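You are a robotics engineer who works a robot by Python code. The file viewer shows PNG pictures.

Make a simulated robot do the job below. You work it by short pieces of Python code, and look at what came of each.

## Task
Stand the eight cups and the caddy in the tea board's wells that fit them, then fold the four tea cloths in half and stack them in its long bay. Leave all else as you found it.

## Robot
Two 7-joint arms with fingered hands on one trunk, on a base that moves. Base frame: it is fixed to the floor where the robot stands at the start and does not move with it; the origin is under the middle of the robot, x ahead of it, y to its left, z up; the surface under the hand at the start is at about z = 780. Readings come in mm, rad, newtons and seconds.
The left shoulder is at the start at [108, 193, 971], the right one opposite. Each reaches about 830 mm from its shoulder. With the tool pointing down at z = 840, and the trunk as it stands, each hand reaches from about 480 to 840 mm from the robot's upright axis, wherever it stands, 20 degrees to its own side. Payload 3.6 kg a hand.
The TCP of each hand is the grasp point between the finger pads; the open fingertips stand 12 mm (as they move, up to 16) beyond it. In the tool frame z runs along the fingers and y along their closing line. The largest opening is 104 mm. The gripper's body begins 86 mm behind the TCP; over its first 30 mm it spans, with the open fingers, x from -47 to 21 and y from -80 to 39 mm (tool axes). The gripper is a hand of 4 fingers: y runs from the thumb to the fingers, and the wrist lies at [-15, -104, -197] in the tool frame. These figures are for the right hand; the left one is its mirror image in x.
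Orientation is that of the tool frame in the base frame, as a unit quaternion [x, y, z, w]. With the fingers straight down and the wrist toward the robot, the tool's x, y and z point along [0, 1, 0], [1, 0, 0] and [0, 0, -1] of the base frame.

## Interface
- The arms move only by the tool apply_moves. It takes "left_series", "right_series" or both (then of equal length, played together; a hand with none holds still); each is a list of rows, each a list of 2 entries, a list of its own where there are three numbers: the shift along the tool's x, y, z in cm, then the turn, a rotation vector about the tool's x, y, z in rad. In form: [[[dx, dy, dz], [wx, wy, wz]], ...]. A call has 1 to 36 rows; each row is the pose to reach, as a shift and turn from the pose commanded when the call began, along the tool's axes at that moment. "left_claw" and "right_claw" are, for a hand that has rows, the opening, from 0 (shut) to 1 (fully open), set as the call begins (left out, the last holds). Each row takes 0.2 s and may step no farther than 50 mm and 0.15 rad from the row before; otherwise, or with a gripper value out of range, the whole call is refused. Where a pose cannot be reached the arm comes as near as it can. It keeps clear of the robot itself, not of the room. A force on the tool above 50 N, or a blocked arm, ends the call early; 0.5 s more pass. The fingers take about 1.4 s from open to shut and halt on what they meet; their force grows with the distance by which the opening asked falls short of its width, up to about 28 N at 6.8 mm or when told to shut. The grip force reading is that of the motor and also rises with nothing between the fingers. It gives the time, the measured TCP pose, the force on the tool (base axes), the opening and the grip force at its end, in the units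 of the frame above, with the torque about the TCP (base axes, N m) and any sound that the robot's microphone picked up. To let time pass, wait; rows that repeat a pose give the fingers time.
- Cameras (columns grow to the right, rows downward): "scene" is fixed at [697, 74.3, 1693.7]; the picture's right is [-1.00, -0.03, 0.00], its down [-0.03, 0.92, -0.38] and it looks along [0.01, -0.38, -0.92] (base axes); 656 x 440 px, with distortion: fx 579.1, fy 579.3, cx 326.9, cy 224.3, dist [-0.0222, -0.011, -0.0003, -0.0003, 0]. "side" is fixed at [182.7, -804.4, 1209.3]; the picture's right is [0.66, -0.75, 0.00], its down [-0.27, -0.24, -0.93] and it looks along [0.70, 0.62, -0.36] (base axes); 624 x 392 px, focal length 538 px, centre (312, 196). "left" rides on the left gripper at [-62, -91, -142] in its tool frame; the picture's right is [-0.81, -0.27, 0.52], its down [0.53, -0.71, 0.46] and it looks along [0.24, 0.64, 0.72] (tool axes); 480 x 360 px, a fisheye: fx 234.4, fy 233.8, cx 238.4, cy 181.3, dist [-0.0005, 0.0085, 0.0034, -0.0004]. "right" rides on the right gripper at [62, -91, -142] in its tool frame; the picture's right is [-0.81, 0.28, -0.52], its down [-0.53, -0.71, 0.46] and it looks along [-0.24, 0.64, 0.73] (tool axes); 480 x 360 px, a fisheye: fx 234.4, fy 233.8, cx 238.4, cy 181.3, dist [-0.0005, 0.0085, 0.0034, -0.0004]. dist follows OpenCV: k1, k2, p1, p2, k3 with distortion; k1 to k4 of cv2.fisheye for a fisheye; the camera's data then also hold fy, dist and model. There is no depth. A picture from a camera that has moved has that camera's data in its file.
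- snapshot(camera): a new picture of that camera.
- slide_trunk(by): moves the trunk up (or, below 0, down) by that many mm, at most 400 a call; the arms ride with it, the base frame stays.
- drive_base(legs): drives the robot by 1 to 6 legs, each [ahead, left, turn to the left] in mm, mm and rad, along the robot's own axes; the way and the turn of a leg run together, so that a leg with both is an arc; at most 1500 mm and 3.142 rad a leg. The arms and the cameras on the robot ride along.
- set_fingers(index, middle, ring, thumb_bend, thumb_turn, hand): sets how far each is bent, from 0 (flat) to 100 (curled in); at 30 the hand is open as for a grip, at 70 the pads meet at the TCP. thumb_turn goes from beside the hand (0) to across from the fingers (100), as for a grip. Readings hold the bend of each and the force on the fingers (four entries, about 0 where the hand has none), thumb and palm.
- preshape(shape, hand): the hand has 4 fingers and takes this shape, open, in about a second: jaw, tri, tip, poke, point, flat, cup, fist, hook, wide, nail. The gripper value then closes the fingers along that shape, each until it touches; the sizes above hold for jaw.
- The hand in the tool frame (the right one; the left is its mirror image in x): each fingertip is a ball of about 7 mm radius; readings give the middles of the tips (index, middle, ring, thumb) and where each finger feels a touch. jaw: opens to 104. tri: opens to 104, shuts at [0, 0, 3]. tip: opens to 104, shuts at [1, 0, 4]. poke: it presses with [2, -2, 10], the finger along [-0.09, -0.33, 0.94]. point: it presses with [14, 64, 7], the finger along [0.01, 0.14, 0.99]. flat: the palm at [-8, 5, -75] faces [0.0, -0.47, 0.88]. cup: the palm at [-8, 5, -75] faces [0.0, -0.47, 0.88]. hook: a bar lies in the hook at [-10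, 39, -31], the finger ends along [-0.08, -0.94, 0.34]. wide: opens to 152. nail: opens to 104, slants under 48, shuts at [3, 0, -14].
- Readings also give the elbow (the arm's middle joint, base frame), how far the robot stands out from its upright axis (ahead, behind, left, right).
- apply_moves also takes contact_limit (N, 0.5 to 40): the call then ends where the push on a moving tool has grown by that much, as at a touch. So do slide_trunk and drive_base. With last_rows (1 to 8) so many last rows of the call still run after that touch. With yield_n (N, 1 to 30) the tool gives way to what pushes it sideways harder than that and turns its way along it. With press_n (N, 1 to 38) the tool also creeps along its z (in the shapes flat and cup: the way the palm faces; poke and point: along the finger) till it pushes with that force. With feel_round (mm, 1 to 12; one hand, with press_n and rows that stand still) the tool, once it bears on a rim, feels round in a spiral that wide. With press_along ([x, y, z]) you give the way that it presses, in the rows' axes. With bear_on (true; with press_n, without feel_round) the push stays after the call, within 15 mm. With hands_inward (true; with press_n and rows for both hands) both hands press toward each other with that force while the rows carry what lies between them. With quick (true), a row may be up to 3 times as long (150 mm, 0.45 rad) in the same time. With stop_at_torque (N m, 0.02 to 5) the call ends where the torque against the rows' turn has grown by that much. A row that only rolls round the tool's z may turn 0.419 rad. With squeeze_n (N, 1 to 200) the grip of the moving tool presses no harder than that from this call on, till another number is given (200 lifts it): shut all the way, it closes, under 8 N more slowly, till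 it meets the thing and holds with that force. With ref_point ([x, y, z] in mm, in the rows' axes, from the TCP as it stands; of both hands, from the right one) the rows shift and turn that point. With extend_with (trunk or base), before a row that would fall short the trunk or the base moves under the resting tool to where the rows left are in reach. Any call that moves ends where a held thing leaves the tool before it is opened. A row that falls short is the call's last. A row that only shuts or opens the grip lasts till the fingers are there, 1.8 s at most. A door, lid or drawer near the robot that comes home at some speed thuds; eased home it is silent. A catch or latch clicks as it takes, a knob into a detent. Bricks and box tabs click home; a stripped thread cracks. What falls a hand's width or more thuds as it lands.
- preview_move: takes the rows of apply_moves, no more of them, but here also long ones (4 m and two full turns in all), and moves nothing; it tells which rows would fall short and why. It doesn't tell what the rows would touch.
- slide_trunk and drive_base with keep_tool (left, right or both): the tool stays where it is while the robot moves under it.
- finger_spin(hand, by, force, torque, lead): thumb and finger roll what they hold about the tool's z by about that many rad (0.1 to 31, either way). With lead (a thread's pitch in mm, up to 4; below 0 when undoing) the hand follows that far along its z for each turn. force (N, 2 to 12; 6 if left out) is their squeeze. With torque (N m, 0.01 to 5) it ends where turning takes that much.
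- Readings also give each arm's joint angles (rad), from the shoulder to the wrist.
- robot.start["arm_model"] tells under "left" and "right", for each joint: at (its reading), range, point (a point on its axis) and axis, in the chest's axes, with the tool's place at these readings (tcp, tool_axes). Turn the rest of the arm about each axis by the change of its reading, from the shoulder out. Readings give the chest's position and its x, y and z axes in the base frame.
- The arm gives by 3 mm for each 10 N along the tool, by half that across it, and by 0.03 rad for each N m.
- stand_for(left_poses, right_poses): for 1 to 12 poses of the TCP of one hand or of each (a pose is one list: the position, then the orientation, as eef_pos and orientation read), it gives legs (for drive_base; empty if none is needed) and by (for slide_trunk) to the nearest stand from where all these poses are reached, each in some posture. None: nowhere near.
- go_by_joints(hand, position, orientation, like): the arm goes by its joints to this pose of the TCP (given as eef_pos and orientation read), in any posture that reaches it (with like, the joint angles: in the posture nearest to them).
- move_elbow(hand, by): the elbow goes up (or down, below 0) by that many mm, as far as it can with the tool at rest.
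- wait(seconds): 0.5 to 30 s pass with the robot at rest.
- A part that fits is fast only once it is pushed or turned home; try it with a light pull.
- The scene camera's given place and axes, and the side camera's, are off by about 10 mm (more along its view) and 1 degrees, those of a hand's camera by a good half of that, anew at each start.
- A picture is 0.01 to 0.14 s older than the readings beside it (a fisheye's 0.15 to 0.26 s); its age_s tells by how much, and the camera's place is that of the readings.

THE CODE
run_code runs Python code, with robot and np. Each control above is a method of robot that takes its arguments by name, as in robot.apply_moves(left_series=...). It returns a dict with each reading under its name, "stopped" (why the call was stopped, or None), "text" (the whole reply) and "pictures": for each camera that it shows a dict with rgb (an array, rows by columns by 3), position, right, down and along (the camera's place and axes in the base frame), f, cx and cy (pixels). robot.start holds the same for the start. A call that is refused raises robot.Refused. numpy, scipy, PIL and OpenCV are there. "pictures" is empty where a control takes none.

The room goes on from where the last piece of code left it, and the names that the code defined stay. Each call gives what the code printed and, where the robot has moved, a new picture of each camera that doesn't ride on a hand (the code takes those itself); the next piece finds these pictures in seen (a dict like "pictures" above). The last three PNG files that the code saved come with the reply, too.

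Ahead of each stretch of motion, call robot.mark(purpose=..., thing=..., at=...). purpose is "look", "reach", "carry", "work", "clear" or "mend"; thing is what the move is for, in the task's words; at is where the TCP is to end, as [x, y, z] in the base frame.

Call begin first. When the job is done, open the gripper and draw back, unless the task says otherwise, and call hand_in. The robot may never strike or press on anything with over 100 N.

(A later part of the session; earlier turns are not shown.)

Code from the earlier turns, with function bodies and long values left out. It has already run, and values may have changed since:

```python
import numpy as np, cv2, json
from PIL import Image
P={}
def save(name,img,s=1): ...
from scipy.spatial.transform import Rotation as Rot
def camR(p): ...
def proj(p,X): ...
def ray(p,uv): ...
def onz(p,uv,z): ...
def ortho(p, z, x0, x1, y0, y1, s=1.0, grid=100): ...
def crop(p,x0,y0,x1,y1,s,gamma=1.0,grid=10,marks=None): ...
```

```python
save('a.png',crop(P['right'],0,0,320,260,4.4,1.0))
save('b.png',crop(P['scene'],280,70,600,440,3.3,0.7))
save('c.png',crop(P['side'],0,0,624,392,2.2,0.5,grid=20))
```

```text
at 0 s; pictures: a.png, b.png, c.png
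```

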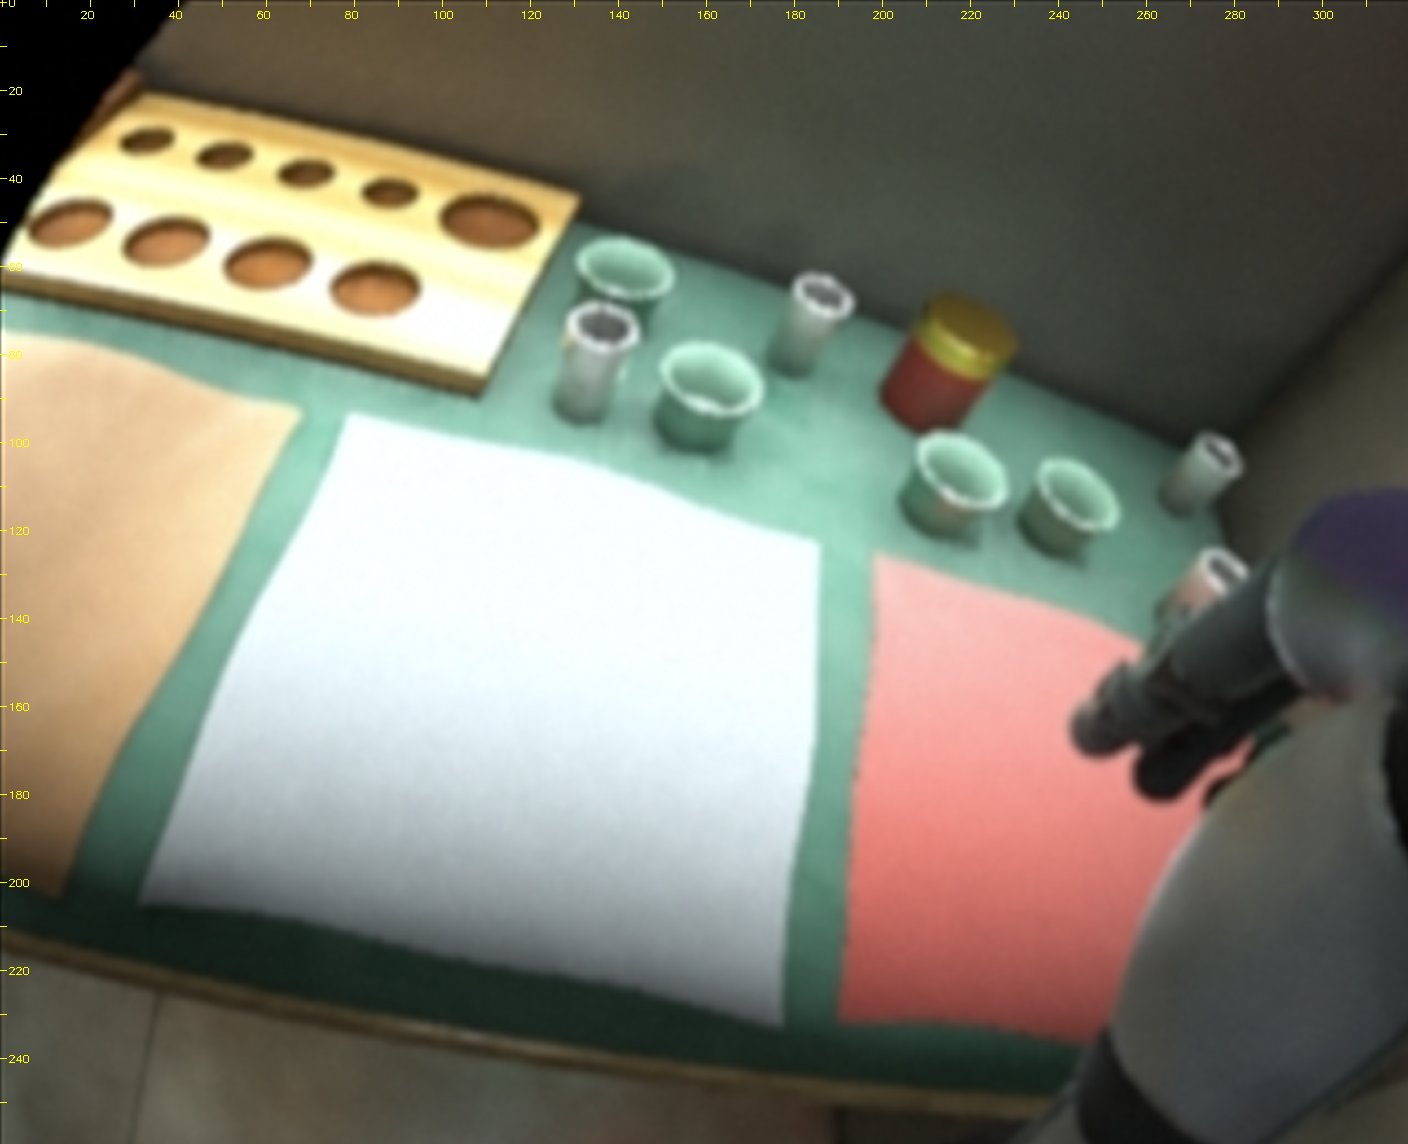

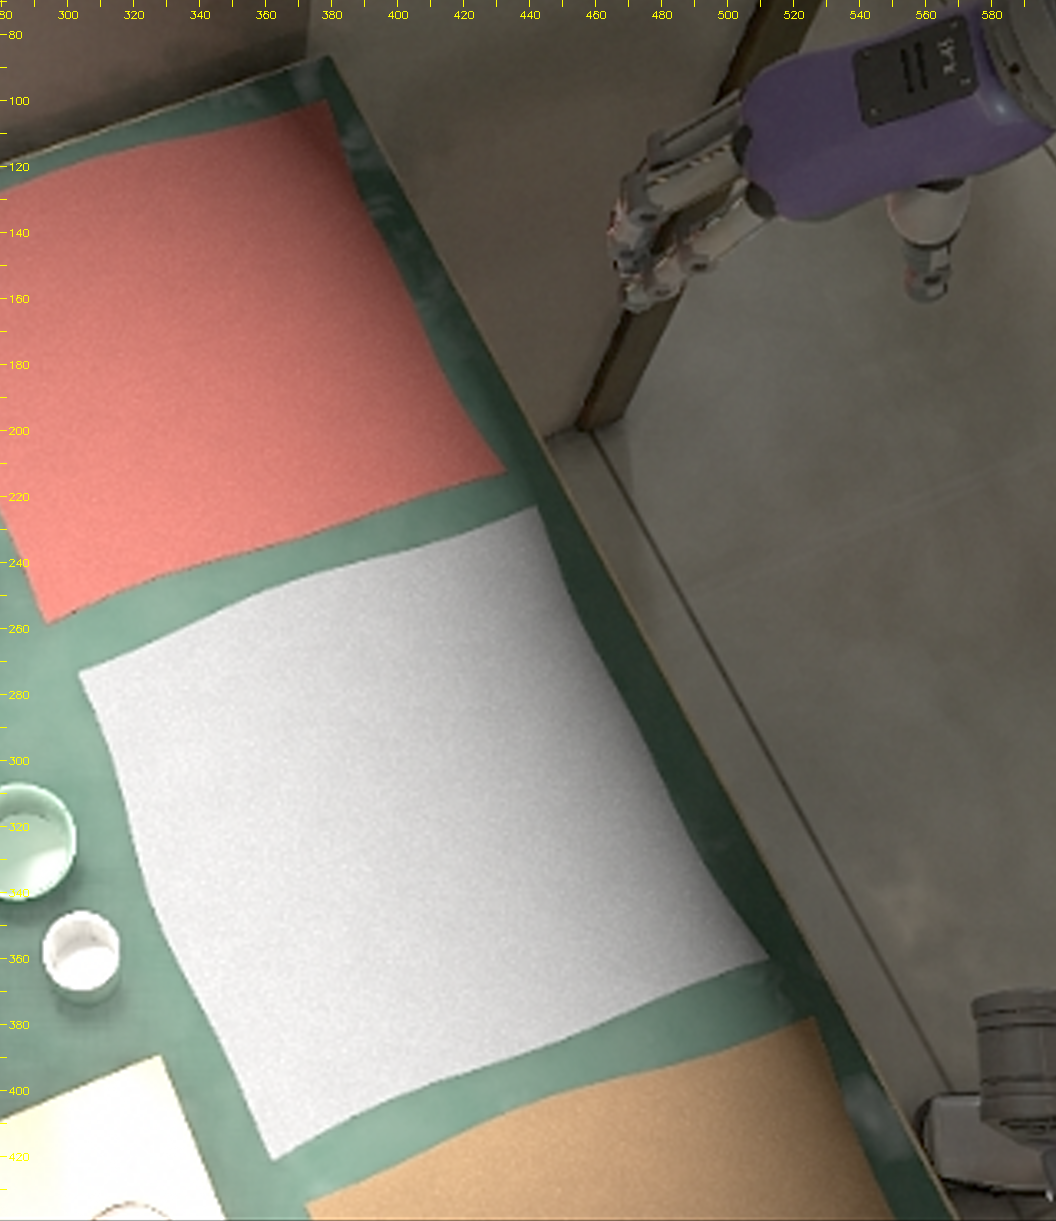

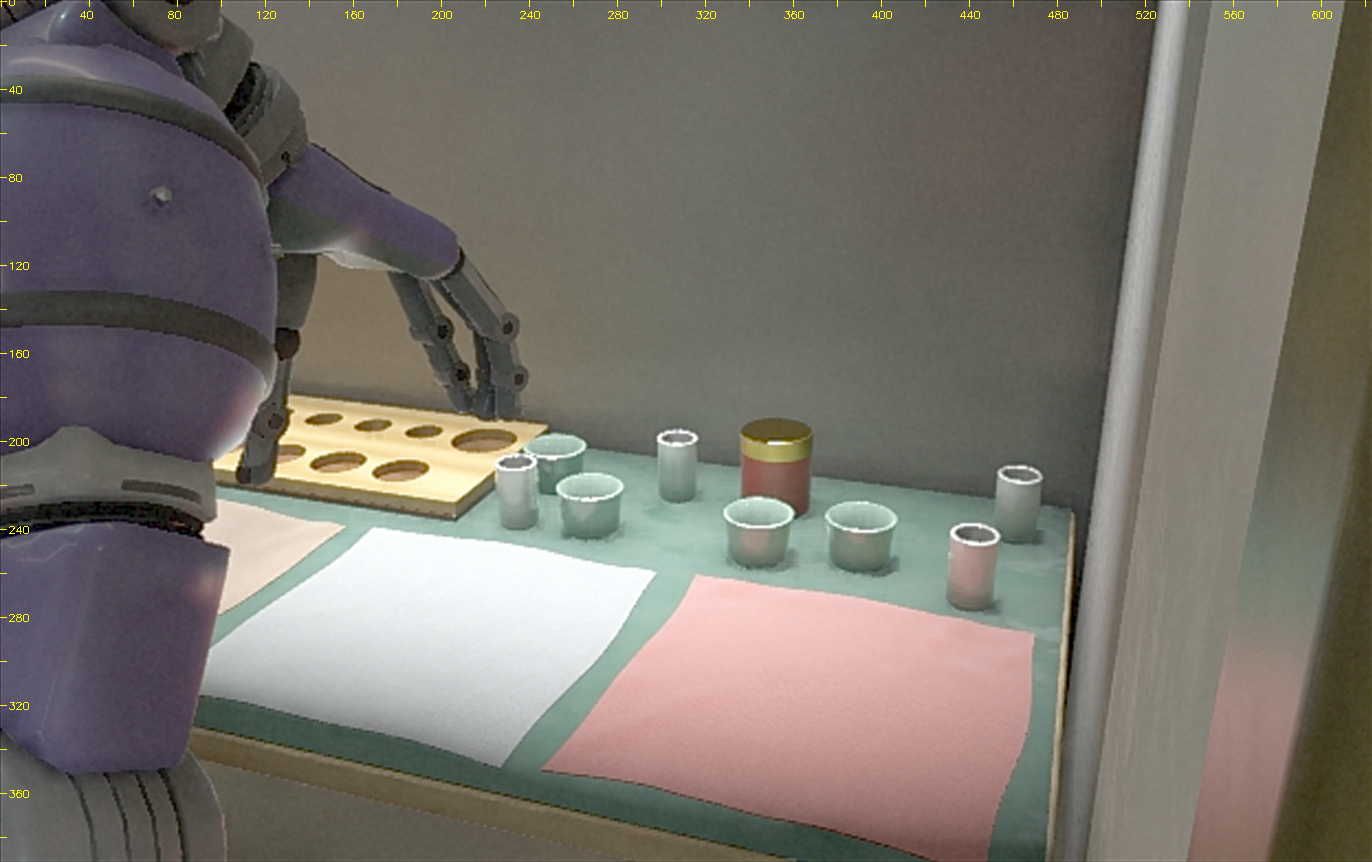

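```python
from scipy.optimize import least_squares
def cv(d,x0,y0,s): return {k:((v[0]+.5)/s+x0-.5,(v[1]+.5)/s+y0-.5) for k,v in d.items()}
obs={}
obs['side']=cv(dict(W_fl=(314,244),W_fr=(764,315),W_nr=(518,627),R_fl=(827,319),R_fr=(1366,413),R_nl=(581,630),O_fr=(270,241),B_nr=(445,205),B_fr=(592,80),N1=(541,141),N2=(798,101),N3=(1342,160),N4=(1271,255),G1=(604,114),G2=(658,179),G3=(927,219),G4=(1090,227),C=(955,91),wc=(490,105),n4=(394,92),n3=(313,82),n2=(235,72),w4=(358,153),w3=(258,140),T_fr=(1427,215)),80,170,3.5)
obs['scene']=cv(dict(N3=(196,291),N4=(446,248),G4=(430,444),G3=(518,569),C=(321,634),N2=(393,820),G2=(614,857),N1=(681,973),G1=(506,1060),R_fr=(493,206),R_fl=(645,627),W_fr=(678,679),T_fr=(66,325),B_nr=(766,1084)),110,80,3.5)
obs['scene'].update(cv(dict(R_nr=(326,99),R_nl=(507,471),W_nr=(537,506),W_nl=(770,959),W_fl=(274,1161),O_fr=(305,1203),O_nr=(814,1017),T_nr=(329,56)),280,70,3.3))
obs['left']=cv(dict(N3=(921,55),N4=(1049,85),G4=(970,151),G3=(958,211),C=(828,159),N2=(776,249),G2=(860,349),N1=(818,404),G1=(709,386),R_fr=(1102,125),R_fl=(1007,302),W_fr=(998,334),W_fl=(796,652),W_nl=(1212,934),O_fr=(782,691),O_nr=(1182,1005),B_nr=(807,522),B_fr=(577,418),wc=(593,492),n4=(526,570),n3=(469,640),n2=(410,710),w4=(663,598),w3=(591,690),w2=(515,781),Y_fr=(427,1081),O_fl=(460,1042)),100,0,3.3)
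obs['right']=cv(dict(G1=(625,266),N1=(603,326),G2=(711,378),N2=(822,293),C=(968,325),G3=(961,469),G4=(1077,495),N3=(1218,455),wc=(489,221),n4=(390,192),n3=(306,173),n2=(224,156),n1=(147,141),w4=(375,288),w3=(268,263),w2=(166,241),w1=(70,223),B_fr=(581,197),B_nr=(487,378),O_fr=(303,409),W_fl=(347,412),W_fr=(820,542),R_fl=(874,551),W_nl=(138,905),W_nr=(783,1027),R_nl=(838,1021),O_nr=(62,897)),0,0,4.4)
def grp(k):
    if k[0] in 'WROYT' : return 'tab'
    if k[0] in 'Bwn': return 'board'
    return k[0]
names=sorted({k for o in obs.values() for k in o})
gs=['tab','board','N','G','C']; z0=dict(tab=780,board=800,N=835,G=815,C=850)
def adj(p,d):
    q=dict(p); R=camR(p); U,_,Vt=np.linalg.svd(R); R=U@Vt
    R2=Rot.from_rotvec(d[3:]).as_matrix().T@R
    q['position']=np.asarray(p['position'])+d[:3]@R; q['right'],q['down'],q['along']=R2
    return q
cams=['scene','side','left','right']
sig={'scene':(8,.012),'side':(8,.012),'left':(4,.007),'right':(4,.007)}
xy0=[]
for k in names:
    c=[c for c in cams if k in obs[c]][0]; xy0.append(onz(P[c],obs[c][k],z0[grp(k)])[:2])
x0=np.r_[np.zeros(24),[z0[g] for g in gs],np.ravel(xy0)]
def unpack(x):
    zs=dict(zip(gs,x[24:29])); pts={k:np.r_[x[29+2*i:31+2*i],zs[grp(k)]] for i,k in enumerate(names)}
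    return zs,pts
def res(x):
    zs,pts=unpack(x); r=[]
    for i,c in enumerate(cams):
        d=x[6*i:6*i+6]; q=adj(P[c],d); ks=list(obs[c])
        r.append(((proj(q,np.array([pts[k] for k in ks]))-np.array([obs[c][k] for k in ks]))/0.4).ravel())
        r.append(d[:3]/sig[c][0]); r.append(d[3:]/sig[c][1])
    r.append([(zs['tab']-781)/6])
    return np.concatenate(r)
s=least_squares(res,x0,loss='soft_l1'); zs,pts=unpack(s.x)
print(zs, np.sqrt(np.mean(s.fun**2)))
for i,c in enumerate(cams): print(c,np.round(s.x[6*i:6*i+3],1),np.round(np.degrees(s.x[6*i+3:6*i+6]),2))
CAL={c:s.x[6*i:6*i+6].copy() for i,c in enumerate(cams)}
d=pts['T_fr']-pts['T_nr']; print('angle',np.degrees(np.arctan2(d[1],d[0])))
d=pts['B_fr']-pts['B_nr']; print('angle board',np.degrees(np.arctan2(d[1],d[0])))
d=pts['w1']-pts['w4']; print('angle wells',np.degrees(np.arctan2(d[1],d[0]))-90)
A=np.radians(24.0); RT=Rot.from_euler('z',A).as_matrix()
for k in names: print(k,np.round(pts[k],1),np.round(RT.T@pts[k],1))
```

```text
{'tab': np.float64(781.7731082008673), 'board': np.float64(799.1948105659632), 'N': np.float64(835.5509894262489), 'G': np.float64(818.0345484357566), 'C': np.float64(851.0990436031161)} 0.6033929061115397
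scene [-7.6 -3.7  3.4] [ 1.16 -0.51  0.29]
side [-5.5 -2.8  2.5] [-0.1  -0.61 -0.1 ]
left [-1.4  0.4  5.8] [-0.01 -0.19 -0.37]
right [ 2.   4.8 -3.8] [-0.27  0.3  -0.16]
angle 23.549000083829636
angle board 23.83190724869129
angle wells 24.16381386669515
B_fr [887.1  25.3 799.2] [ 820.7 -337.7  799.2]
B_nr [715.9 -50.3 799.2] [ 633.6 -337.1  799.2]
C [ 917.1 -229.8  851.1] [ 744.4 -583.   851.1]
G1 [825.  -53.8 818. ] [ 731.8 -384.7  818. ]
G2 [ 784.3 -141.6  818. ] [ 658.9 -448.3  818. ]
G3 [ 837.7 -276.2  818. ] [ 652.9 -593.   818. ]
G4 [ 884.8 -339.5  818. ] [ 670.2 -670.   818. ]
N1 [751.6 -89.1 835.6] [ 650.4 -387.1  835.6]
N2 [ 880.1 -150.9  835.6] [ 742.6 -495.8  835.6]
N3 [1003.2 -409.7  835.6] [ 749.9 -782.3  835.6]
N4 [ 883.9 -437.   835.6] [ 629.7 -758.8  835.6]
O_fl [555.1 244.  781.8] [606.3  -2.8 781.8]
O_fr [648.8  11.  781.8] [ 597.2 -253.8  781.8]
O_nr [411.9 -78.3 781.8] [ 344.4 -239.1  781.8]
R_fl [ 780.1 -262.6  781.8] [ 605.9 -557.2  781.8]
R_fr [ 873.1 -494.6  781.8] [ 596.5 -807.   781.8]
R_nl [ 543.5 -354.6  781.8] [ 352.2 -545.   781.8]
R_nr [ 637.8 -587.2  781.8] [ 343.8 -795.8  781.8]
T_fr [1087.  -420.8  781.8] [ 821.9 -826.5  781.8]
T_nr [ 635.9 -617.3  781.8] [ 329.8 -822.6  781.8]
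W_fl [663.1  -6.6 781.8] [ 603.  -275.8  781.8]
W_fr [ 763.1 -236.9  781.8] [ 600.8 -526.8  781.8]
W_nl [ 429.3 -105.4  781.8] [ 349.4 -270.9  781.8]
W_nr [ 529.1 -335.8  781.8] [ 346.8 -522.   781.8]
Y_fr [540.  271.  781.8] [603.5  27.9 781.8]
n1 [727.8 255.6 799.2] [768.8 -62.6 799.2]
n2 [751.  205.7 799.2] [ 769.7 -117.6  799.2]
n3 [773.4 154.  799.2] [ 769.2 -173.9  799.2]
n4 [796.4 103.2 799.2] [ 769.6 -229.6  799.2]
w1 [647.1 214.9 799.2] [678.6 -66.9 799.2]
w2 [673.6 157.3 799.2] [ 679.3 -130.3  799.2]
w3 [699.2  98.5 799.2] [ 678.8 -194.4  799.2]
w4 [725.6  40.  799.2] [ 679.2 -258.6  799.2]
wc [820.9  42.7 799.2] [ 767.3 -294.9  799.2]
at 0 s; pictures: none, as the robot has not moved
```

```python
Q={c:adj(P[c],CAL[c]) for c in cams}
def totab(p,RT=RT,t=np.zeros(3)):
    q=dict(p); q['position']=RT.T@(np.asarray(p['position'])-t)
    for k in ['right','down','along']: q[k]=RT.T@np.asarray(p[k])
    return q
QT={c:totab(Q[c]) for c in cams}
for c in cams: print(c,QT[c]['position'].round(0))
def gam(p,g):
    q=dict(p); q['rgb']=(255*(p['rgb']/255.)**g).astype(np.uint8); return q
a=ortho(gam(QT['scene'],0.5),0,-400,900,-1400,200,0.5)
b=ortho(gam(QT['right'],0.6),0,-400,900,-1400,200,0.5)
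save('a.png',np.hstack([a,b]))
save('b.png',ortho(gam(QT['left'],0.7),799.2,300,900,-420,450,1.6,50))
save('c.png',np.hstack([crop(P['right'],0,0,480,360,1.8,0.5,20),crop(P['scene'],330,0,656,440,648/440,0.5,20)[:648]]))
```

```text
scene [ 672. -223. 1692.]
side [-159. -803. 1211.]
left [ 458. -172. 1156.]
right [ 229. -405. 1153.]
at 0 s; pictures: a.png, b.png, c.png
```

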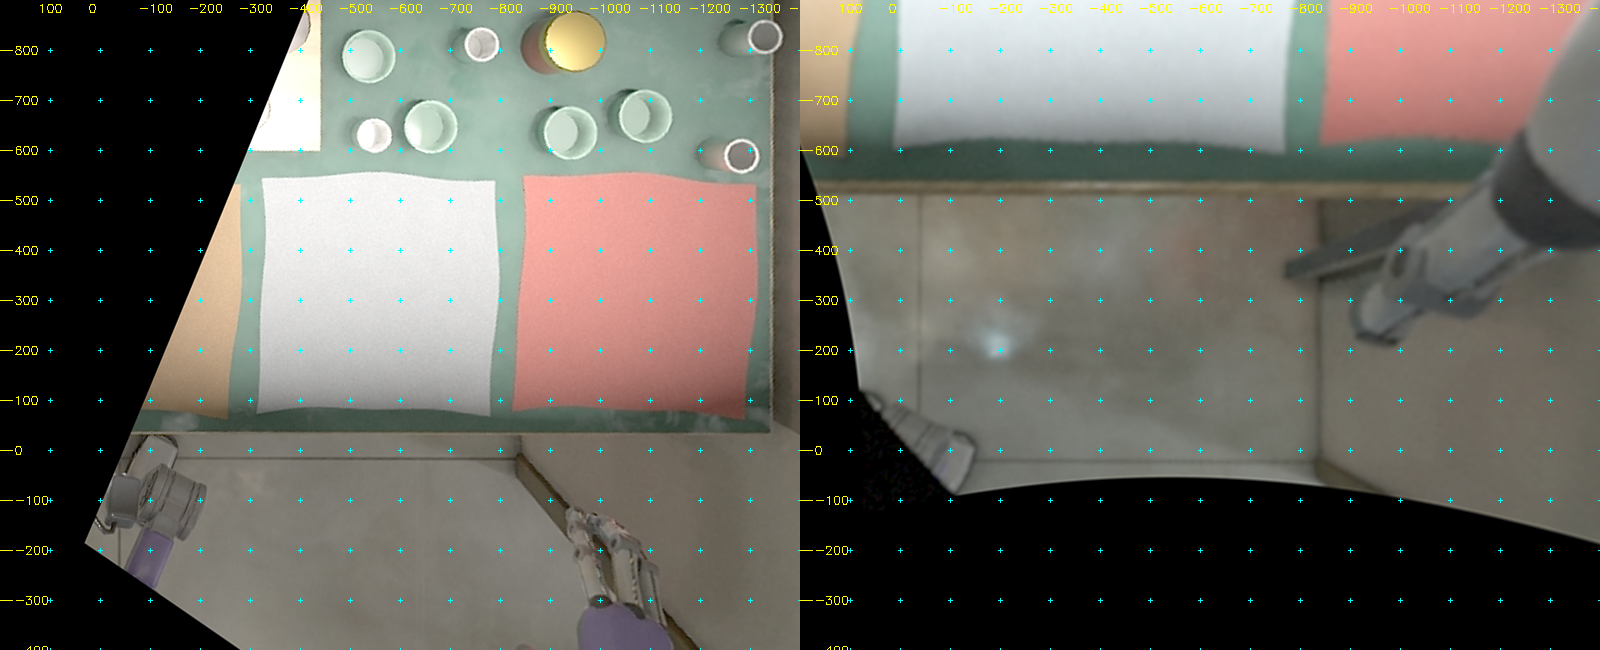

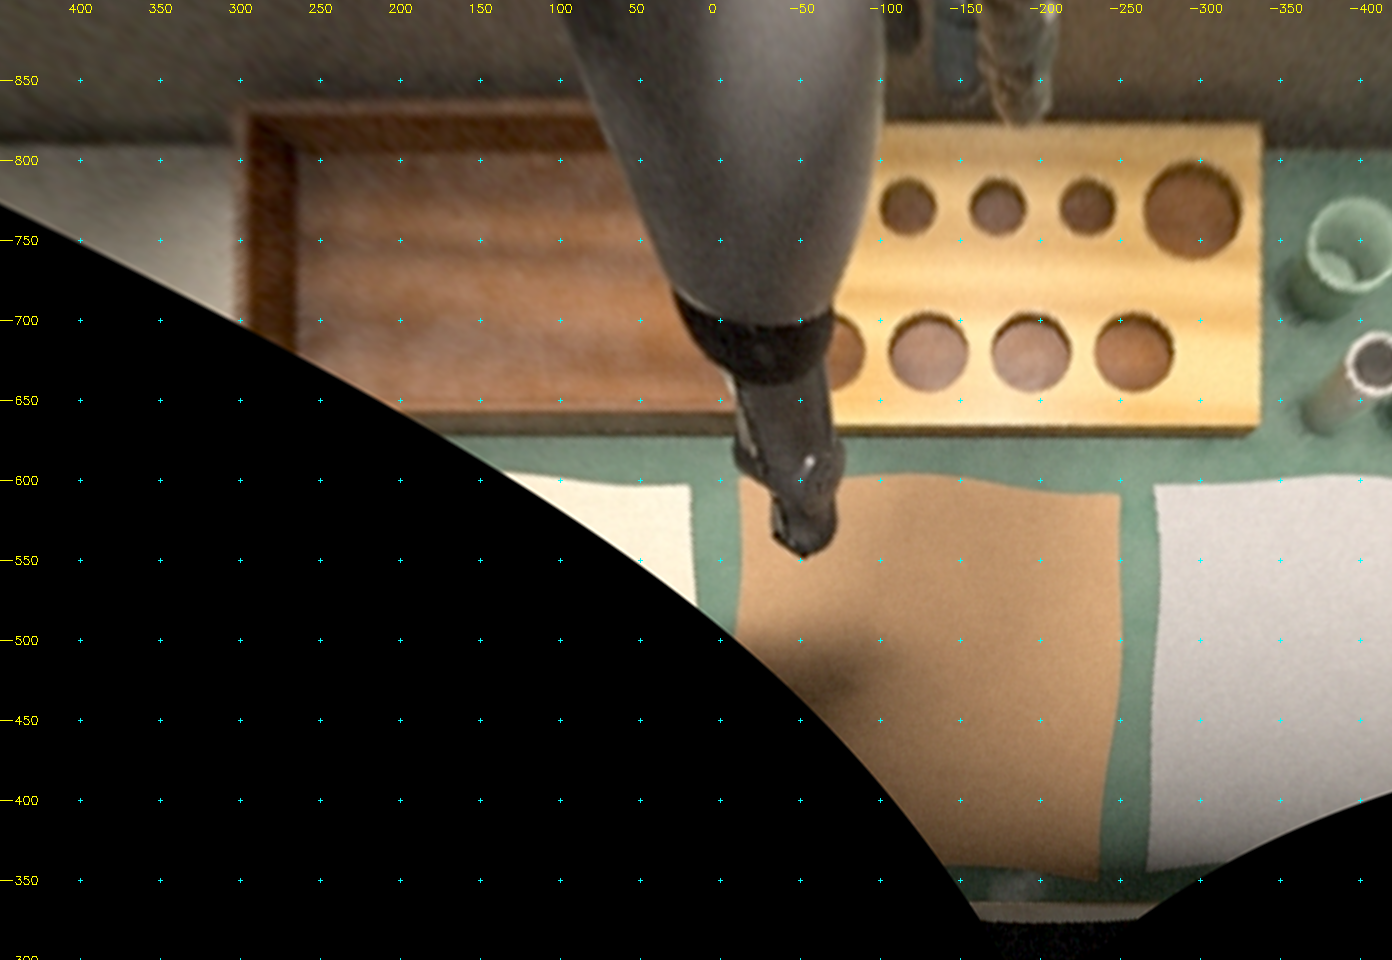

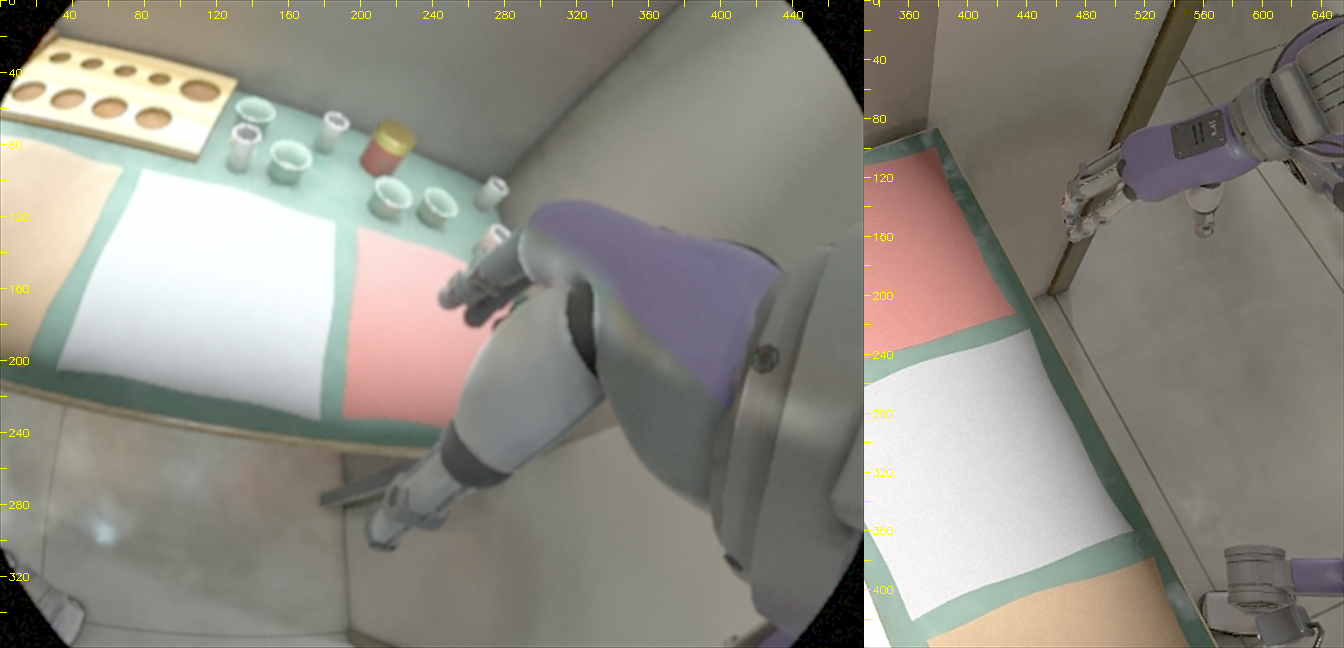

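```python
AM=robot.start['arm_model']
def fk(hand,q):
    m=AM[hand]; R=np.eye(3); t=np.zeros(3); pts=[]; axs=[]
    for i in range(7):
        p=np.array(m['point'][i]); a=np.array(m['axis'][i]); a=a/np.linalg.norm(a)
        pts.append(R@p+t); axs.append(R@a)
        Ri=Rot.from_rotvec(a*(q[i]-m['at'][i])).as_matrix()
        t=R@(p-Ri@p)+t; R=R@Ri
    T=np.array(m['tool_axes']).T; U,_,Vt=np.linalg.svd(T)
    return R@np.array(m['tcp'])+t, R@(U@Vt), np.array(pts), np.array(axs)
S=robot.start
Cp=np.array(S['chest position']); Cr=np.array(S['chest axes']).T
for h in ['left','right']:
    p,R,pts_,_=fk(h,S[h+'_joint angles']); print(h,(Cr@p+Cp).round(1)); print((pts_@Cr.T+Cp).round(0))
R0=np.array([[0,1,0],[1,0,0],[0,0,-1.]]).T
def ori(yaw=0,pitch=0,roll=0):
    # yaw about z (deg); pitch>0: fingers point forward; roll>0: top of hand leans to the left
    return Rot.from_euler('z',yaw,degrees=True).as_matrix()@Rot.from_euler('x',-roll,degrees=True).as_matrix()@Rot.from_euler('y',-pitch,degrees=True).as_matrix()@R0
def tpose(u,v,z,yaw=0,pitch=0,roll=0):
    return list(RT@np.array([u,v,z]))+list(Rot.from_matrix(RT@ori(yaw,pitch,roll)).as_quat())
r=robot.stand_for(right_poses=[tpose(750,-782,825,-15,0,15),tpose(630,-759,825,-20),tpose(769,-174,835,15),tpose(679,-194,820,15)],left_poses=[tpose(743,-496,825,-20),tpose(769,-63,835,0),tpose(650,-387,825,-10)])
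print(r)
r=robot.preview_move(right_series=[[[8,10,5],[0,0,0]]])
print(r)
```

```text
left [ 575.1   89.2 1017.1]
[[ 108.  125.  971.]
 [ 108.  193.  971.]
 [ 193.  233.  980.]
 [ 396.  306. 1021.]
 [ 438.  248. 1086.]
 [ 471.  104. 1215.]
 [ 504.  104. 1170.]]
right [ 469.6 -336.  1009.3]
[[ 108. -125.  971.]
 [ 108. -193.  971.]
 [ 146. -278.  964.]
 [ 249. -473.  971.]
 [ 298. -449. 1051.]
 [ 365. -351. 1206.]
 [ 398. -351. 1163.]]
{'stopped': None, 'text': 'legs: [[300.0, -150.0, 0.0], [0.0, 0.0, 0.262]]\nby: 0.0', 'legs': [[300.0, -150.0, 0.0], [0.0, 0.0, 0.262]], 'by': 0.0, 'pictures': {}}
{'stopped': None, 'text': 'every row is in reach\nright fingertips at the last pose, as now bent (base frame): [[628.0, -250.0, 956.0], [629.0, -267.0, 955.0], [629.0, -284.0, 959.0], [511.0, -256.0, 957.0]]', 'every row is in reach': '', 'right fingertips at the last pose, as now bent (base frame)': [[628.0, -250.0, 956.0], [629.0, -267.0, 955.0], [629.0, -284.0, 959.0], [511.0, -256.0, 957.0]], 'pictures': {}}
at 0 s; pictures: scene, side
```

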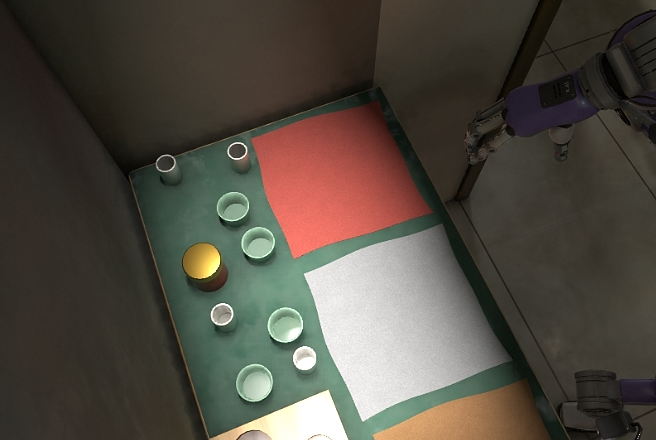

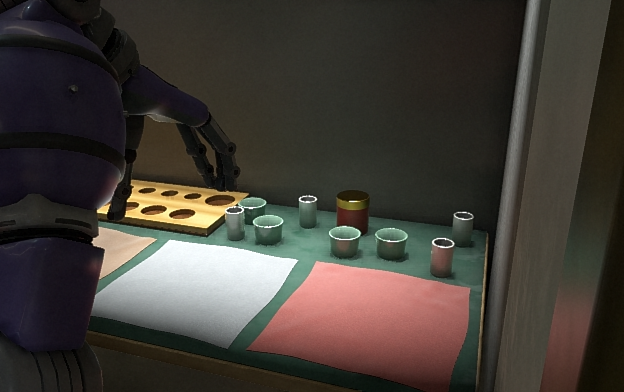

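```python
def ik(hand,p,R,q0,Cp=Cp,Cr=Cr,iters=60,qpref=None):
    # p,R in robot frame
    pc=Cr.T@(p-Cp); Rc=Cr.T@R; q=np.array(q0,float); rg=np.array(AM[hand]['range']); lo,hi=rg[:,0]+.02,rg[:,1]-.02
    for it in range(iters):
        t,Rq,ps,ax=fk(hand,q)
        e=np.r_[(pc-t)/300,Rot.from_matrix(Rc@Rq.T).as_rotvec()]
        if np.linalg.norm(e)<1e-4: break
        J=np.vstack([np.cross(ax,t-ps).T/300,ax.T]); act=np.ones(7)
        for k in range(3):
            Ja=J*act; dq=Ja.T@np.linalg.solve(Ja@Ja.T+1e-4*np.eye(6),e)
            b=((q<=lo+1e-6)&(dq<0))|((q>=hi-1e-6)&(dq>0))
            if not b.any(): break
            act[b]=0
        n=np.abs(dq).max(); dq*=min(1,.3/max(n,1e-9)); q=np.clip(q+dq,lo,hi)
    t,Rq,ps,ax=fk(hand,q)
    return q,np.linalg.norm(pc-t),np.linalg.norm(Rot.from_matrix(Rc@Rq.T).as_rotvec()),ps@Cr.T+Cp
def chk(stand,hand,poses):
    su,sv,sh=stand; Rs=Rot.from_euler('z',sh,degrees=True).as_matrix(); q=S[hand+'_joint angles']
    for nm,(u,v,z,*o) in poses.items():
        q,e,er,ps=ik(hand,Rs.T@np.array([u-su,v-sv,z]),Rs.T@ori(*o),q)
        print('  ',hand,nm,'err %.1f %.3f'%(e,er),'elbow',(Rs@ps[3]+[su,sv,0]).round(0),q.round(2))
RP=dict(N3=(750,-782,825,-15,0,15),N3up=(750,-782,900,-15,0,15),N4=(630,-759,825,-20),G4=(670,-670,808,0),G3=(653,-593,808,0),C=(744,-583,835,0),n3=(769,-174,835,25),n3up=(769,-174,900,25),w3=(679,-194,820,25),wc=(767,-295,845,15))
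LP=dict(N2=(743,-496,825,-25),N2up=(743,-496,900,-25),G2=(659,-448,808,-25),N1=(650,-387,825,-25),n1=(769,-63,835,0),w1=(679,-67,820,0))
for st in [(100,-330,0),(150,-300,0)]:
    print(st); chk(st,'right',RP); chk(st,'left',LP)
```

```text
(100, -330, 0)
   right N3 err 0.0 0.000 elbow [ 396. -765.  907.] [ 1.82  0.95 -0.7   1.42  0.7  -1.52  0.34]
   right N3up err 0.0 0.000 elbow [ 416. -755.  940.] [ 2.01  0.9  -0.7   1.34  0.71 -1.66  0.25]
   right N4 err 0.0 0.000 elbow [ 265. -829.  942.] [ 1.33  1.42 -0.39  1.94  1.1  -1.39  0.77]
   right G4 err 0.0 0.000 elbow [ 328. -799.  884.] [ 1.45  1.12 -0.44  1.91  1.05 -1.46  0.5 ]
   right G3 err 0.0 0.000 elbow [ 358. -778.  868.] [ 1.52  1.   -0.52  2.09  0.95 -1.61  0.71]
   right C err 0.0 0.000 elbow [ 429. -725.  880.] [ 1.77  0.76 -0.63  1.69  0.86 -1.62  0.53]
   right n3 err 0.0 0.000 elbow [ 509. -443.  934.] [ 2.08 -0.18 -0.95  0.97  0.7  -1.41  0.5 ]
   right n3up err 0.0 0.000 elbow [ 508. -431.  978.] [ 2.22 -0.22 -0.9   0.87  0.75 -1.47  0.46]
   right w3 err 0.0 0.000 elbow [ 507. -494.  882.] [ 1.92 -0.01 -1.    1.54  0.66 -1.65  0.75]
   right wc err 0.0 0.000 elbow [ 515. -539.  906.] [ 1.99  0.13 -0.9   1.36  0.69 -1.6   0.63]
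   left N2 err 0.0 0.000 elbow [ 515. -197.  943.] [ 2.13 -0.11 -1.17  1.11  0.85 -1.38  0.68]
   left N2up err 0.0 0.000 elbow [ 513. -210.  990.] [ 2.28 -0.15 -1.09  1.02  0.93 -1.46  0.62]
   left G2 err 0.0 0.000 elbow [ 515. -123.  908.] [ 2.02  0.13 -1.19  1.69  0.82 -1.57  0.93]
   left N1 err 0.0 0.000 elbow [508. -68. 909.] [ 2.01  0.31 -1.12  1.86  0.89 -1.61  0.91]
   left n1 err 0.0 0.000 elbow [429.  80. 924.] [ 1.97  0.84 -0.93  1.56  1.   -1.43  0.56]
   left w1 err 0.0 0.000 elbow [369. 127. 919.] [ 1.84  1.08 -0.89  1.98  1.05 -1.46  0.76]
(150, -300, 0)
   right N3 err 0.0 0.000 elbow [ 395. -768.  910.] [ 1.68  1.13 -0.61  1.59  0.81 -1.51  0.36]
   right N3up err 0.0 0.000 elbow [ 421. -758.  934.] [ 1.89  1.07 -0.6   1.51  0.8  -1.68  0.26]
   right N4 err 0.0 0.000 elbow [ 244. -797. 1043.] [ 1.23  1.84 -0.55  2.03  1.33 -0.99  0.82]
   right G4 err 0.0 0.000 elbow [ 309. -800.  935.] [ 1.18  1.42 -0.28  2.04  1.22 -1.26  0.54]
   right G3 err 0.0 0.000 elbow [ 346. -784.  896.] [ 1.32  1.24 -0.36  2.24  1.07 -1.5   0.75]
   right C err 0.0 0.000 elbow [ 437. -732.  875.] [ 1.64  0.92 -0.52  1.89  0.94 -1.64  0.56]
   right n3 err 0.0 0.000 elbow [ 562. -461.  902.] [ 1.98 -0.02 -0.96  1.38  0.7  -1.58  0.64]
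   right n3up err 0.0 0.000 elbow [ 568. -450.  944.] [ 2.11 -0.07 -0.9   1.31  0.76 -1.66  0.61]
   right w3 err 0.0 0.000 elbow [ 553. -494.  864.] [ 1.86  0.08 -0.99  1.83  0.68 -1.79  0.85]
   right wc err 0.0 0.000 elbow [ 554. -550.  885.] [ 1.92  0.26 -0.87  1.67  0.73 -1.73  0.73]
   left N2 err 0.0 0.000 elbow [ 562. -177.  940.] [ 2.12 -0.14 -1.21  1.26  0.82 -1.46  0.84]
   left N2up err 0.0 0.000 elbow [ 561. -188.  985.] [ 2.26 -0.18 -1.12  1.18  0.91 -1.55  0.78]
   left G2 err 0.0 0.000 elbow [ 565. -117.  909.] [ 2.03  0.06 -1.23  1.78  0.8  -1.66  1.08]
   left N1 err 0.0 0.000 elbow [562. -62. 910.] [ 2.02  0.23 -1.16  1.98  0.87 -1.71  1.07]
   left n1 err 0.0 0.000 elbow [462. 126. 920.] [ 1.93  0.91 -0.93  1.82  1.   -1.51  0.73]
   left w1 err 0.0 0.000 elbow [407. 164. 921.] [ 1.82  1.12 -0.88  2.2   1.05 -1.54  0.93]
at 0 s; pictures: none, as the robot has not moved
```

```python
save('a.png',np.hstack([crop(P['scene'],0,0,200,220,3.6,0.4),crop(P['left'],320,0,420,55,7.2,0.45).repeat(2,0)[:792]]))
save('b.png',crop(P['side'],90,40,260,230,5,0.55))
save('c.png',crop(P['scene'],440,0,656,190,5,0.5))
```

```text
at 0 s; pictures: a.png, b.png, c.png
```

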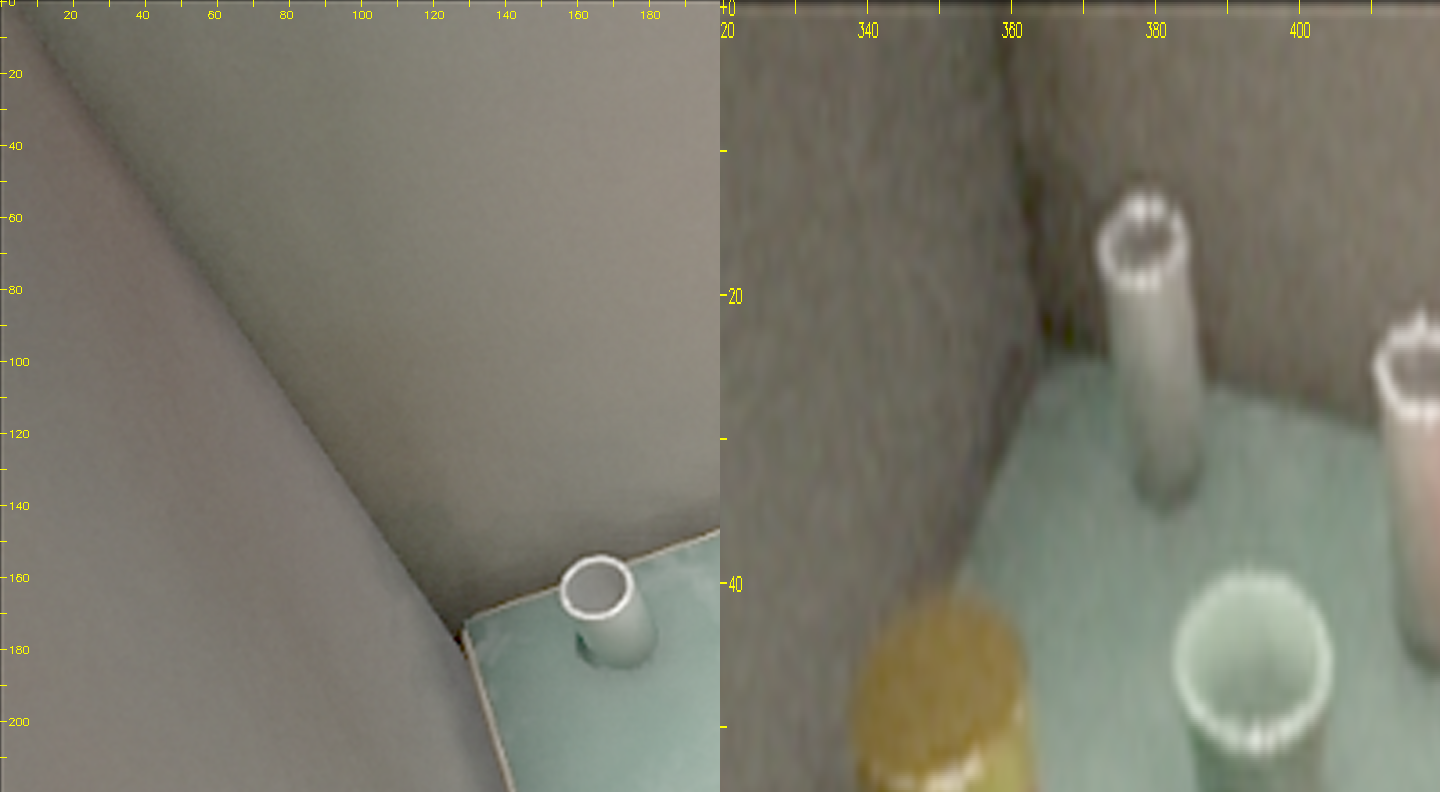

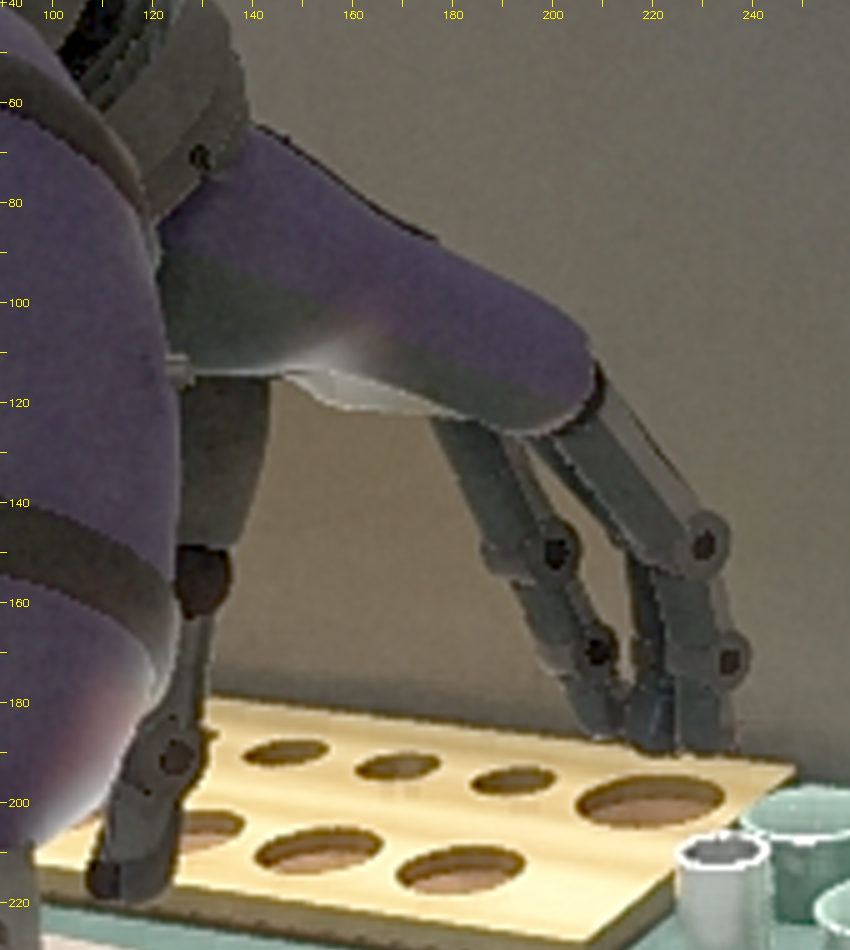

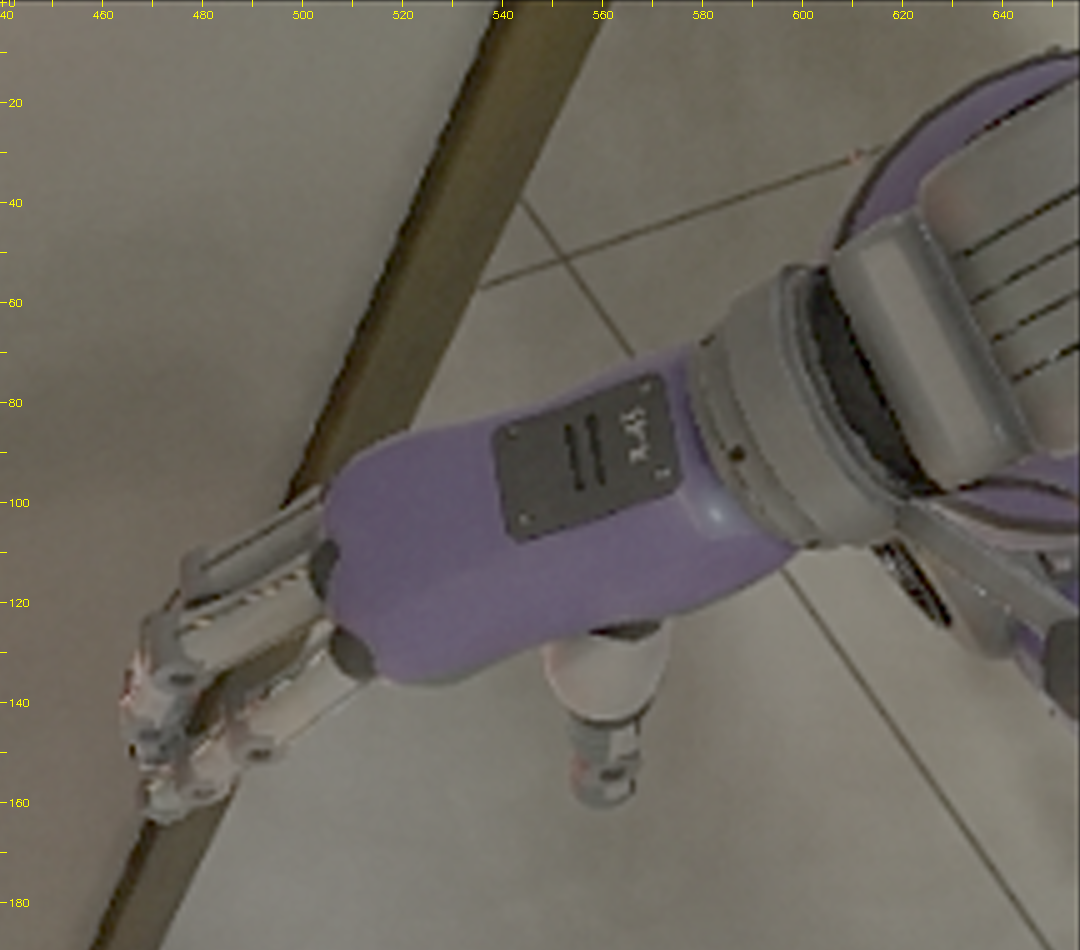

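```python
L=[]
for c,uvs in dict(scene=[(15,15),(60,80),(127,177)],right=[(284,95),(378,0)],left=[(359.5,3),(364,22)]).items():
    d=ray(QT[c],uvs)[:,:2]; d/=np.linalg.norm(d,axis=1)[:,None]; print(c,np.degrees(np.arctan2(d[:,1],d[:,0])))
    d=d.mean(0); n=np.array([-d[1],d[0]]); L.append((n,n@QT[c]['position'][:2]))
print('corner',np.linalg.lstsq(np.array([l[0] for l in L]),np.array([l[1] for l in L]),rcond=None)[0])
print('post foot',onz(QT['scene'],[(457,198),(467,197)],0), onz(QT['right'],[(189,290),(193,348)],0))
def intool(p,r,h):
    R=Rot.from_quat(r[h+'_orientation']).as_matrix(); return totab(p,R,np.array(r[h+'_eef_pos']))
qs=intool(Q['side'],S,'right'); qc=intool(Q['scene'],S,'right')
def onx(p,uv,x):
    d=ray(p,uv); o=p['position']; return o+d*((x-o[0])/d[0])
for nm,uv,x in [('ring PIP',(230.5,148.5),-41),('ring DIP',(235.5,171.5),-38),('ring tip',(230,185),-28),('ring MCP',(203,116),-40),('idx PIP',(200.5,149.5),3),('idx DIP',(209,169.5),0),('idx tip',(208,182),6),('th tip',(116,214),0),('th IP',(124.5,191),-8),('th MCP',(130,155),-8)]:
    print(nm,onx(qs,uv,x).round(0))
print(proj(qs,np.array(S['right_fingertips'])),proj(qc,np.array(S['right_fingertips'])))
for z in (300,400,500): print(z,onz(Q['scene'],[(576,392)],z))
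```

```text
scene [-75.20475589 -75.27879187 -75.36651325]
right [-35.87738891 -35.4712897 ]
left [-60.75276251 -60.54578149]
corner [ 833.76735273 -839.3847572 ]
post foot [[ -16.28402581 -839.12538748    0.        ]
 [ -48.02307133 -829.9662505     0.        ]] [[ 294.78204969 -828.32768642    0.        ]
 [  -8.97223911 -832.79467495    0.        ]]
ring PIP [-41.  51. -47.]
ring DIP [-38.  58. -19.]
ring tip [-28.  57.  -2.]
ring MCP [-40.  20. -86.]
idx PIP [  3.  45. -38.]
idx DIP [  0.  52. -15.]
idx tip [ 6. 54.  2.]
th tip [  0. -62.   2.]
th IP [ -8. -54. -21.]
th MCP [ -8. -43. -55.]
[[211.68088611 182.21247123]
 [221.59109456 186.44430085]
 [232.23846676 186.85585442]
 [119.03780212 212.55252421]] [[471.83089316 159.90271957]
 [470.1886601  149.929287  ]
 [469.42997453 137.35215109]
 [557.87441345 157.33432805]]
300 [[ 143.39985245 -126.88431548  300.        ]]
400 [[ 183.72841743 -112.74960668  400.        ]]
500 [[224.05698241 -98.61489787 500.        ]]
at 0 s; pictures: none, as the robot has not moved
```

```python
from scipy.spatial.transform import Slerp
TF=np.array([0,0,A])   # table frame in the (reckoned) base frame
def TR(tf=None):
    tf=TF if tf is None else tf
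    return Rot.from_euler('z',tf[2]).as_matrix(), np.array([tf[0],tf[1],0.])
def t2b(p): R,t=TR(); return R@np.asarray(p,float)+t
def b2t(p): R,t=TR(); return R.T@(np.asarray(p,float)-t)
ST=dict(robot.start)
def upd(r):
    for k,v in r.items():
        if k not in('pictures','text'): ST[k]=v
    if r.get('stopped'): print('STOPPED:',r['stopped'])
    return r
def cur(h):
    R,t=TR(); return b2t(ST[h+'_eef_pos']), R.T@Rot.from_quat(ST[h+'_orientation']).as_matrix()
def ypr(R):
    e=Rot.from_matrix(R@R0.T).as_euler('ZXY',degrees=True); return np.array([e[0],-e[2],-e[1]])
def show(*hs):
    for h in hs or ('left','right'):
        p,R=cur(h); Rt,_=TR()
        print(h,'t=%.1f'%ST['time_s'],p.round(1),ypr(R).round(1),'F',(Rt.T@np.array(ST[h+'_force'])).round(1),'gap',ST[h+'_finger_gap'],'grip',ST[h+'_grasp_force'],'elbow',b2t(ST[h+'_elbow']).round(0),'q',np.round(ST[h+'_joint angles'],2))
def fing(h): print(h,ST[h+'_shape'],'tips',ST[h+'_fingertips'],'bend',ST[h+'_bend'],'ff',ST[h+'_finger forces'],{k:v for k,v in ST.items() if k.startswith(h) and 'touch' in k})
def stand():
    x,y,hd=ST['robot x, y, heading']; p=b2t([x,y,0]); return p[0],p[1],hd-TF[2]
def leg_to(u,v,hd=0):
    su,sv,sh=stand(); th=np.radians(hd)-sh
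    d=Rot.from_euler('z',-sh).as_matrix()[:2,:2]@np.array([u-su,v-sv])
    V=np.eye(2) if abs(th)<1e-4 else np.array([[np.sin(th),-(1-np.cos(th))],[1-np.cos(th),np.sin(th)]])/th
    a=np.linalg.solve(V,d); return [float(a[0]),float(a[1]),float(th)]
def mark(purpose,thing,at): robot.mark(purpose=purpose,thing=thing,at=[float(round(x,1)) for x in t2b(at)])
VIEWS=[]
def snap(c,tag=None):
    r=robot.snapshot(camera=c); p=r['pictures'][c]; p['cam']=c; p['tag']=tag; p['st']=dict(ST); p['epoch']=EPOCH
    VIEWS.append(p); return p
EPOCH=0
for c in cams: P[c].update(cam=c,tag='start',st=dict(ST),epoch=0); VIEWS.append(P[c])
TFS={0:TF.copy()}
def tv(p):
    tf=TFS[0] if p['cam'] in('scene','side') else TFS[p['epoch']]
    R,t=TR(tf); return totab(adj(p,CAL[p['cam']]),R,t)
lg=leg_to(130,-235,0); print(lg)
mark('reach','cups',[130+470,-235-336,1009])
r=upd(robot.drive_base(legs=[lg])); print(r['text'])
EPOCH=1; TFS[1]=TF.copy()
show(); print(stand())
pl=snap('left'); pr=snap('right')
save('a.png',np.hstack([crop(pl,0,0,480,360,1.7,0.7,0),crop(pr,0,0,480,360,1.7,0.8,0)]))
```

```text
[177.5213297947015, -203.3413533496883, 0.4188790204786391]
time_s: 2.5
left_eef_pos: [709.2, 141.6, 1017.8]
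left_orientation: [0.55, 0.835, 0.0, 0.0]
left_force: [0.0, -0.1, -0.3]
left_ft_torque: [0.02, -0.02, 0.01]
left_finger_gap: 103.7
left_grasp_force: 0.0
left_shape: jaw
left_bend: [30.0, 30.0, 30.0, 30.0, 97.0]
left_finger forces: [0.1, 0.0, 0.0, 0.0, 0.1, 0.0]
left_fingertips: [[-6.1, 57.9, 3.3], [10.5, 59.3, 3.9], [28.2, 59.7, -0.3], [-0.2, -59.1, 2.0]]
left_joint angles: [2.367, 0.442, -0.88, 1.674, 1.086, -2.011, 0.951]
left_elbow: [460.0, 271.0, 1021.0]
right_eef_pos: [779.2, -290.3, 1009.6]
right_orientation: [0.55, 0.835, 0.0, 0.001]
right_force: [-0.2, 0.3, 0.0]
right_ft_torque: [-0.03, -0.02, -0.02]
right_finger_gap: 103.7
right_grasp_force: 0.1
right_shape: jaw
right_bend: [30.0, 30.0, 30.0, 30.0, 97.0]
right_finger forces: [0.0, 0.0, 0.0, 0.0, 0.1, 0.0]
right_fingertips: [[5.6, 58.3, 3.3], [-10.8, 59.1, 4.6], [-28.6, 59.7, 0.9], [-0.5, -58.6, 1.5]]
right_joint angles: [2.065, 1.15, -0.415, 1.963, 1.401, -2.011, 0.586]
right_elbow: [631.0, -503.0, 971.0]
trunk travel left (down, up): [-200.0, 336.0]
robot x, y, heading: [219.4, -166.9, 0.405]
stands out: [650.0, 300.0, 380.0, 550.0]
chest position: [300.9, -129.4, 983.9]
chest axes: [[0.7104, 0.3034, -0.635], [-0.3931, 0.9195, -0.0005], [0.5838, 0.25, 0.7725]]
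left t=2.5 [ 705.5 -159.1 1017.8] [-0.7 -0.  -0. ] F [-0.  -0.1 -0.3] gap 103.7 grip 0.0 elbow [ 530.   60. 1021.] q [ 2.37  0.44 -0.88  1.67  1.09 -2.01  0.95]
right t=2.5 [ 593.8 -582.1 1009.6] [-0.7  0.1  0.1] F [-0.1  0.4  0. ] gap 103.7 grip 0.1 elbow [ 372. -716.  971.] q [ 2.06  1.15 -0.42  1.96  1.4  -2.01  0.59]
(np.float64(132.54752767743562), np.float64(-241.7087563713807), np.float64(-0.013879020478639092))
at 3 s; pictures: scene, side, a.png
```

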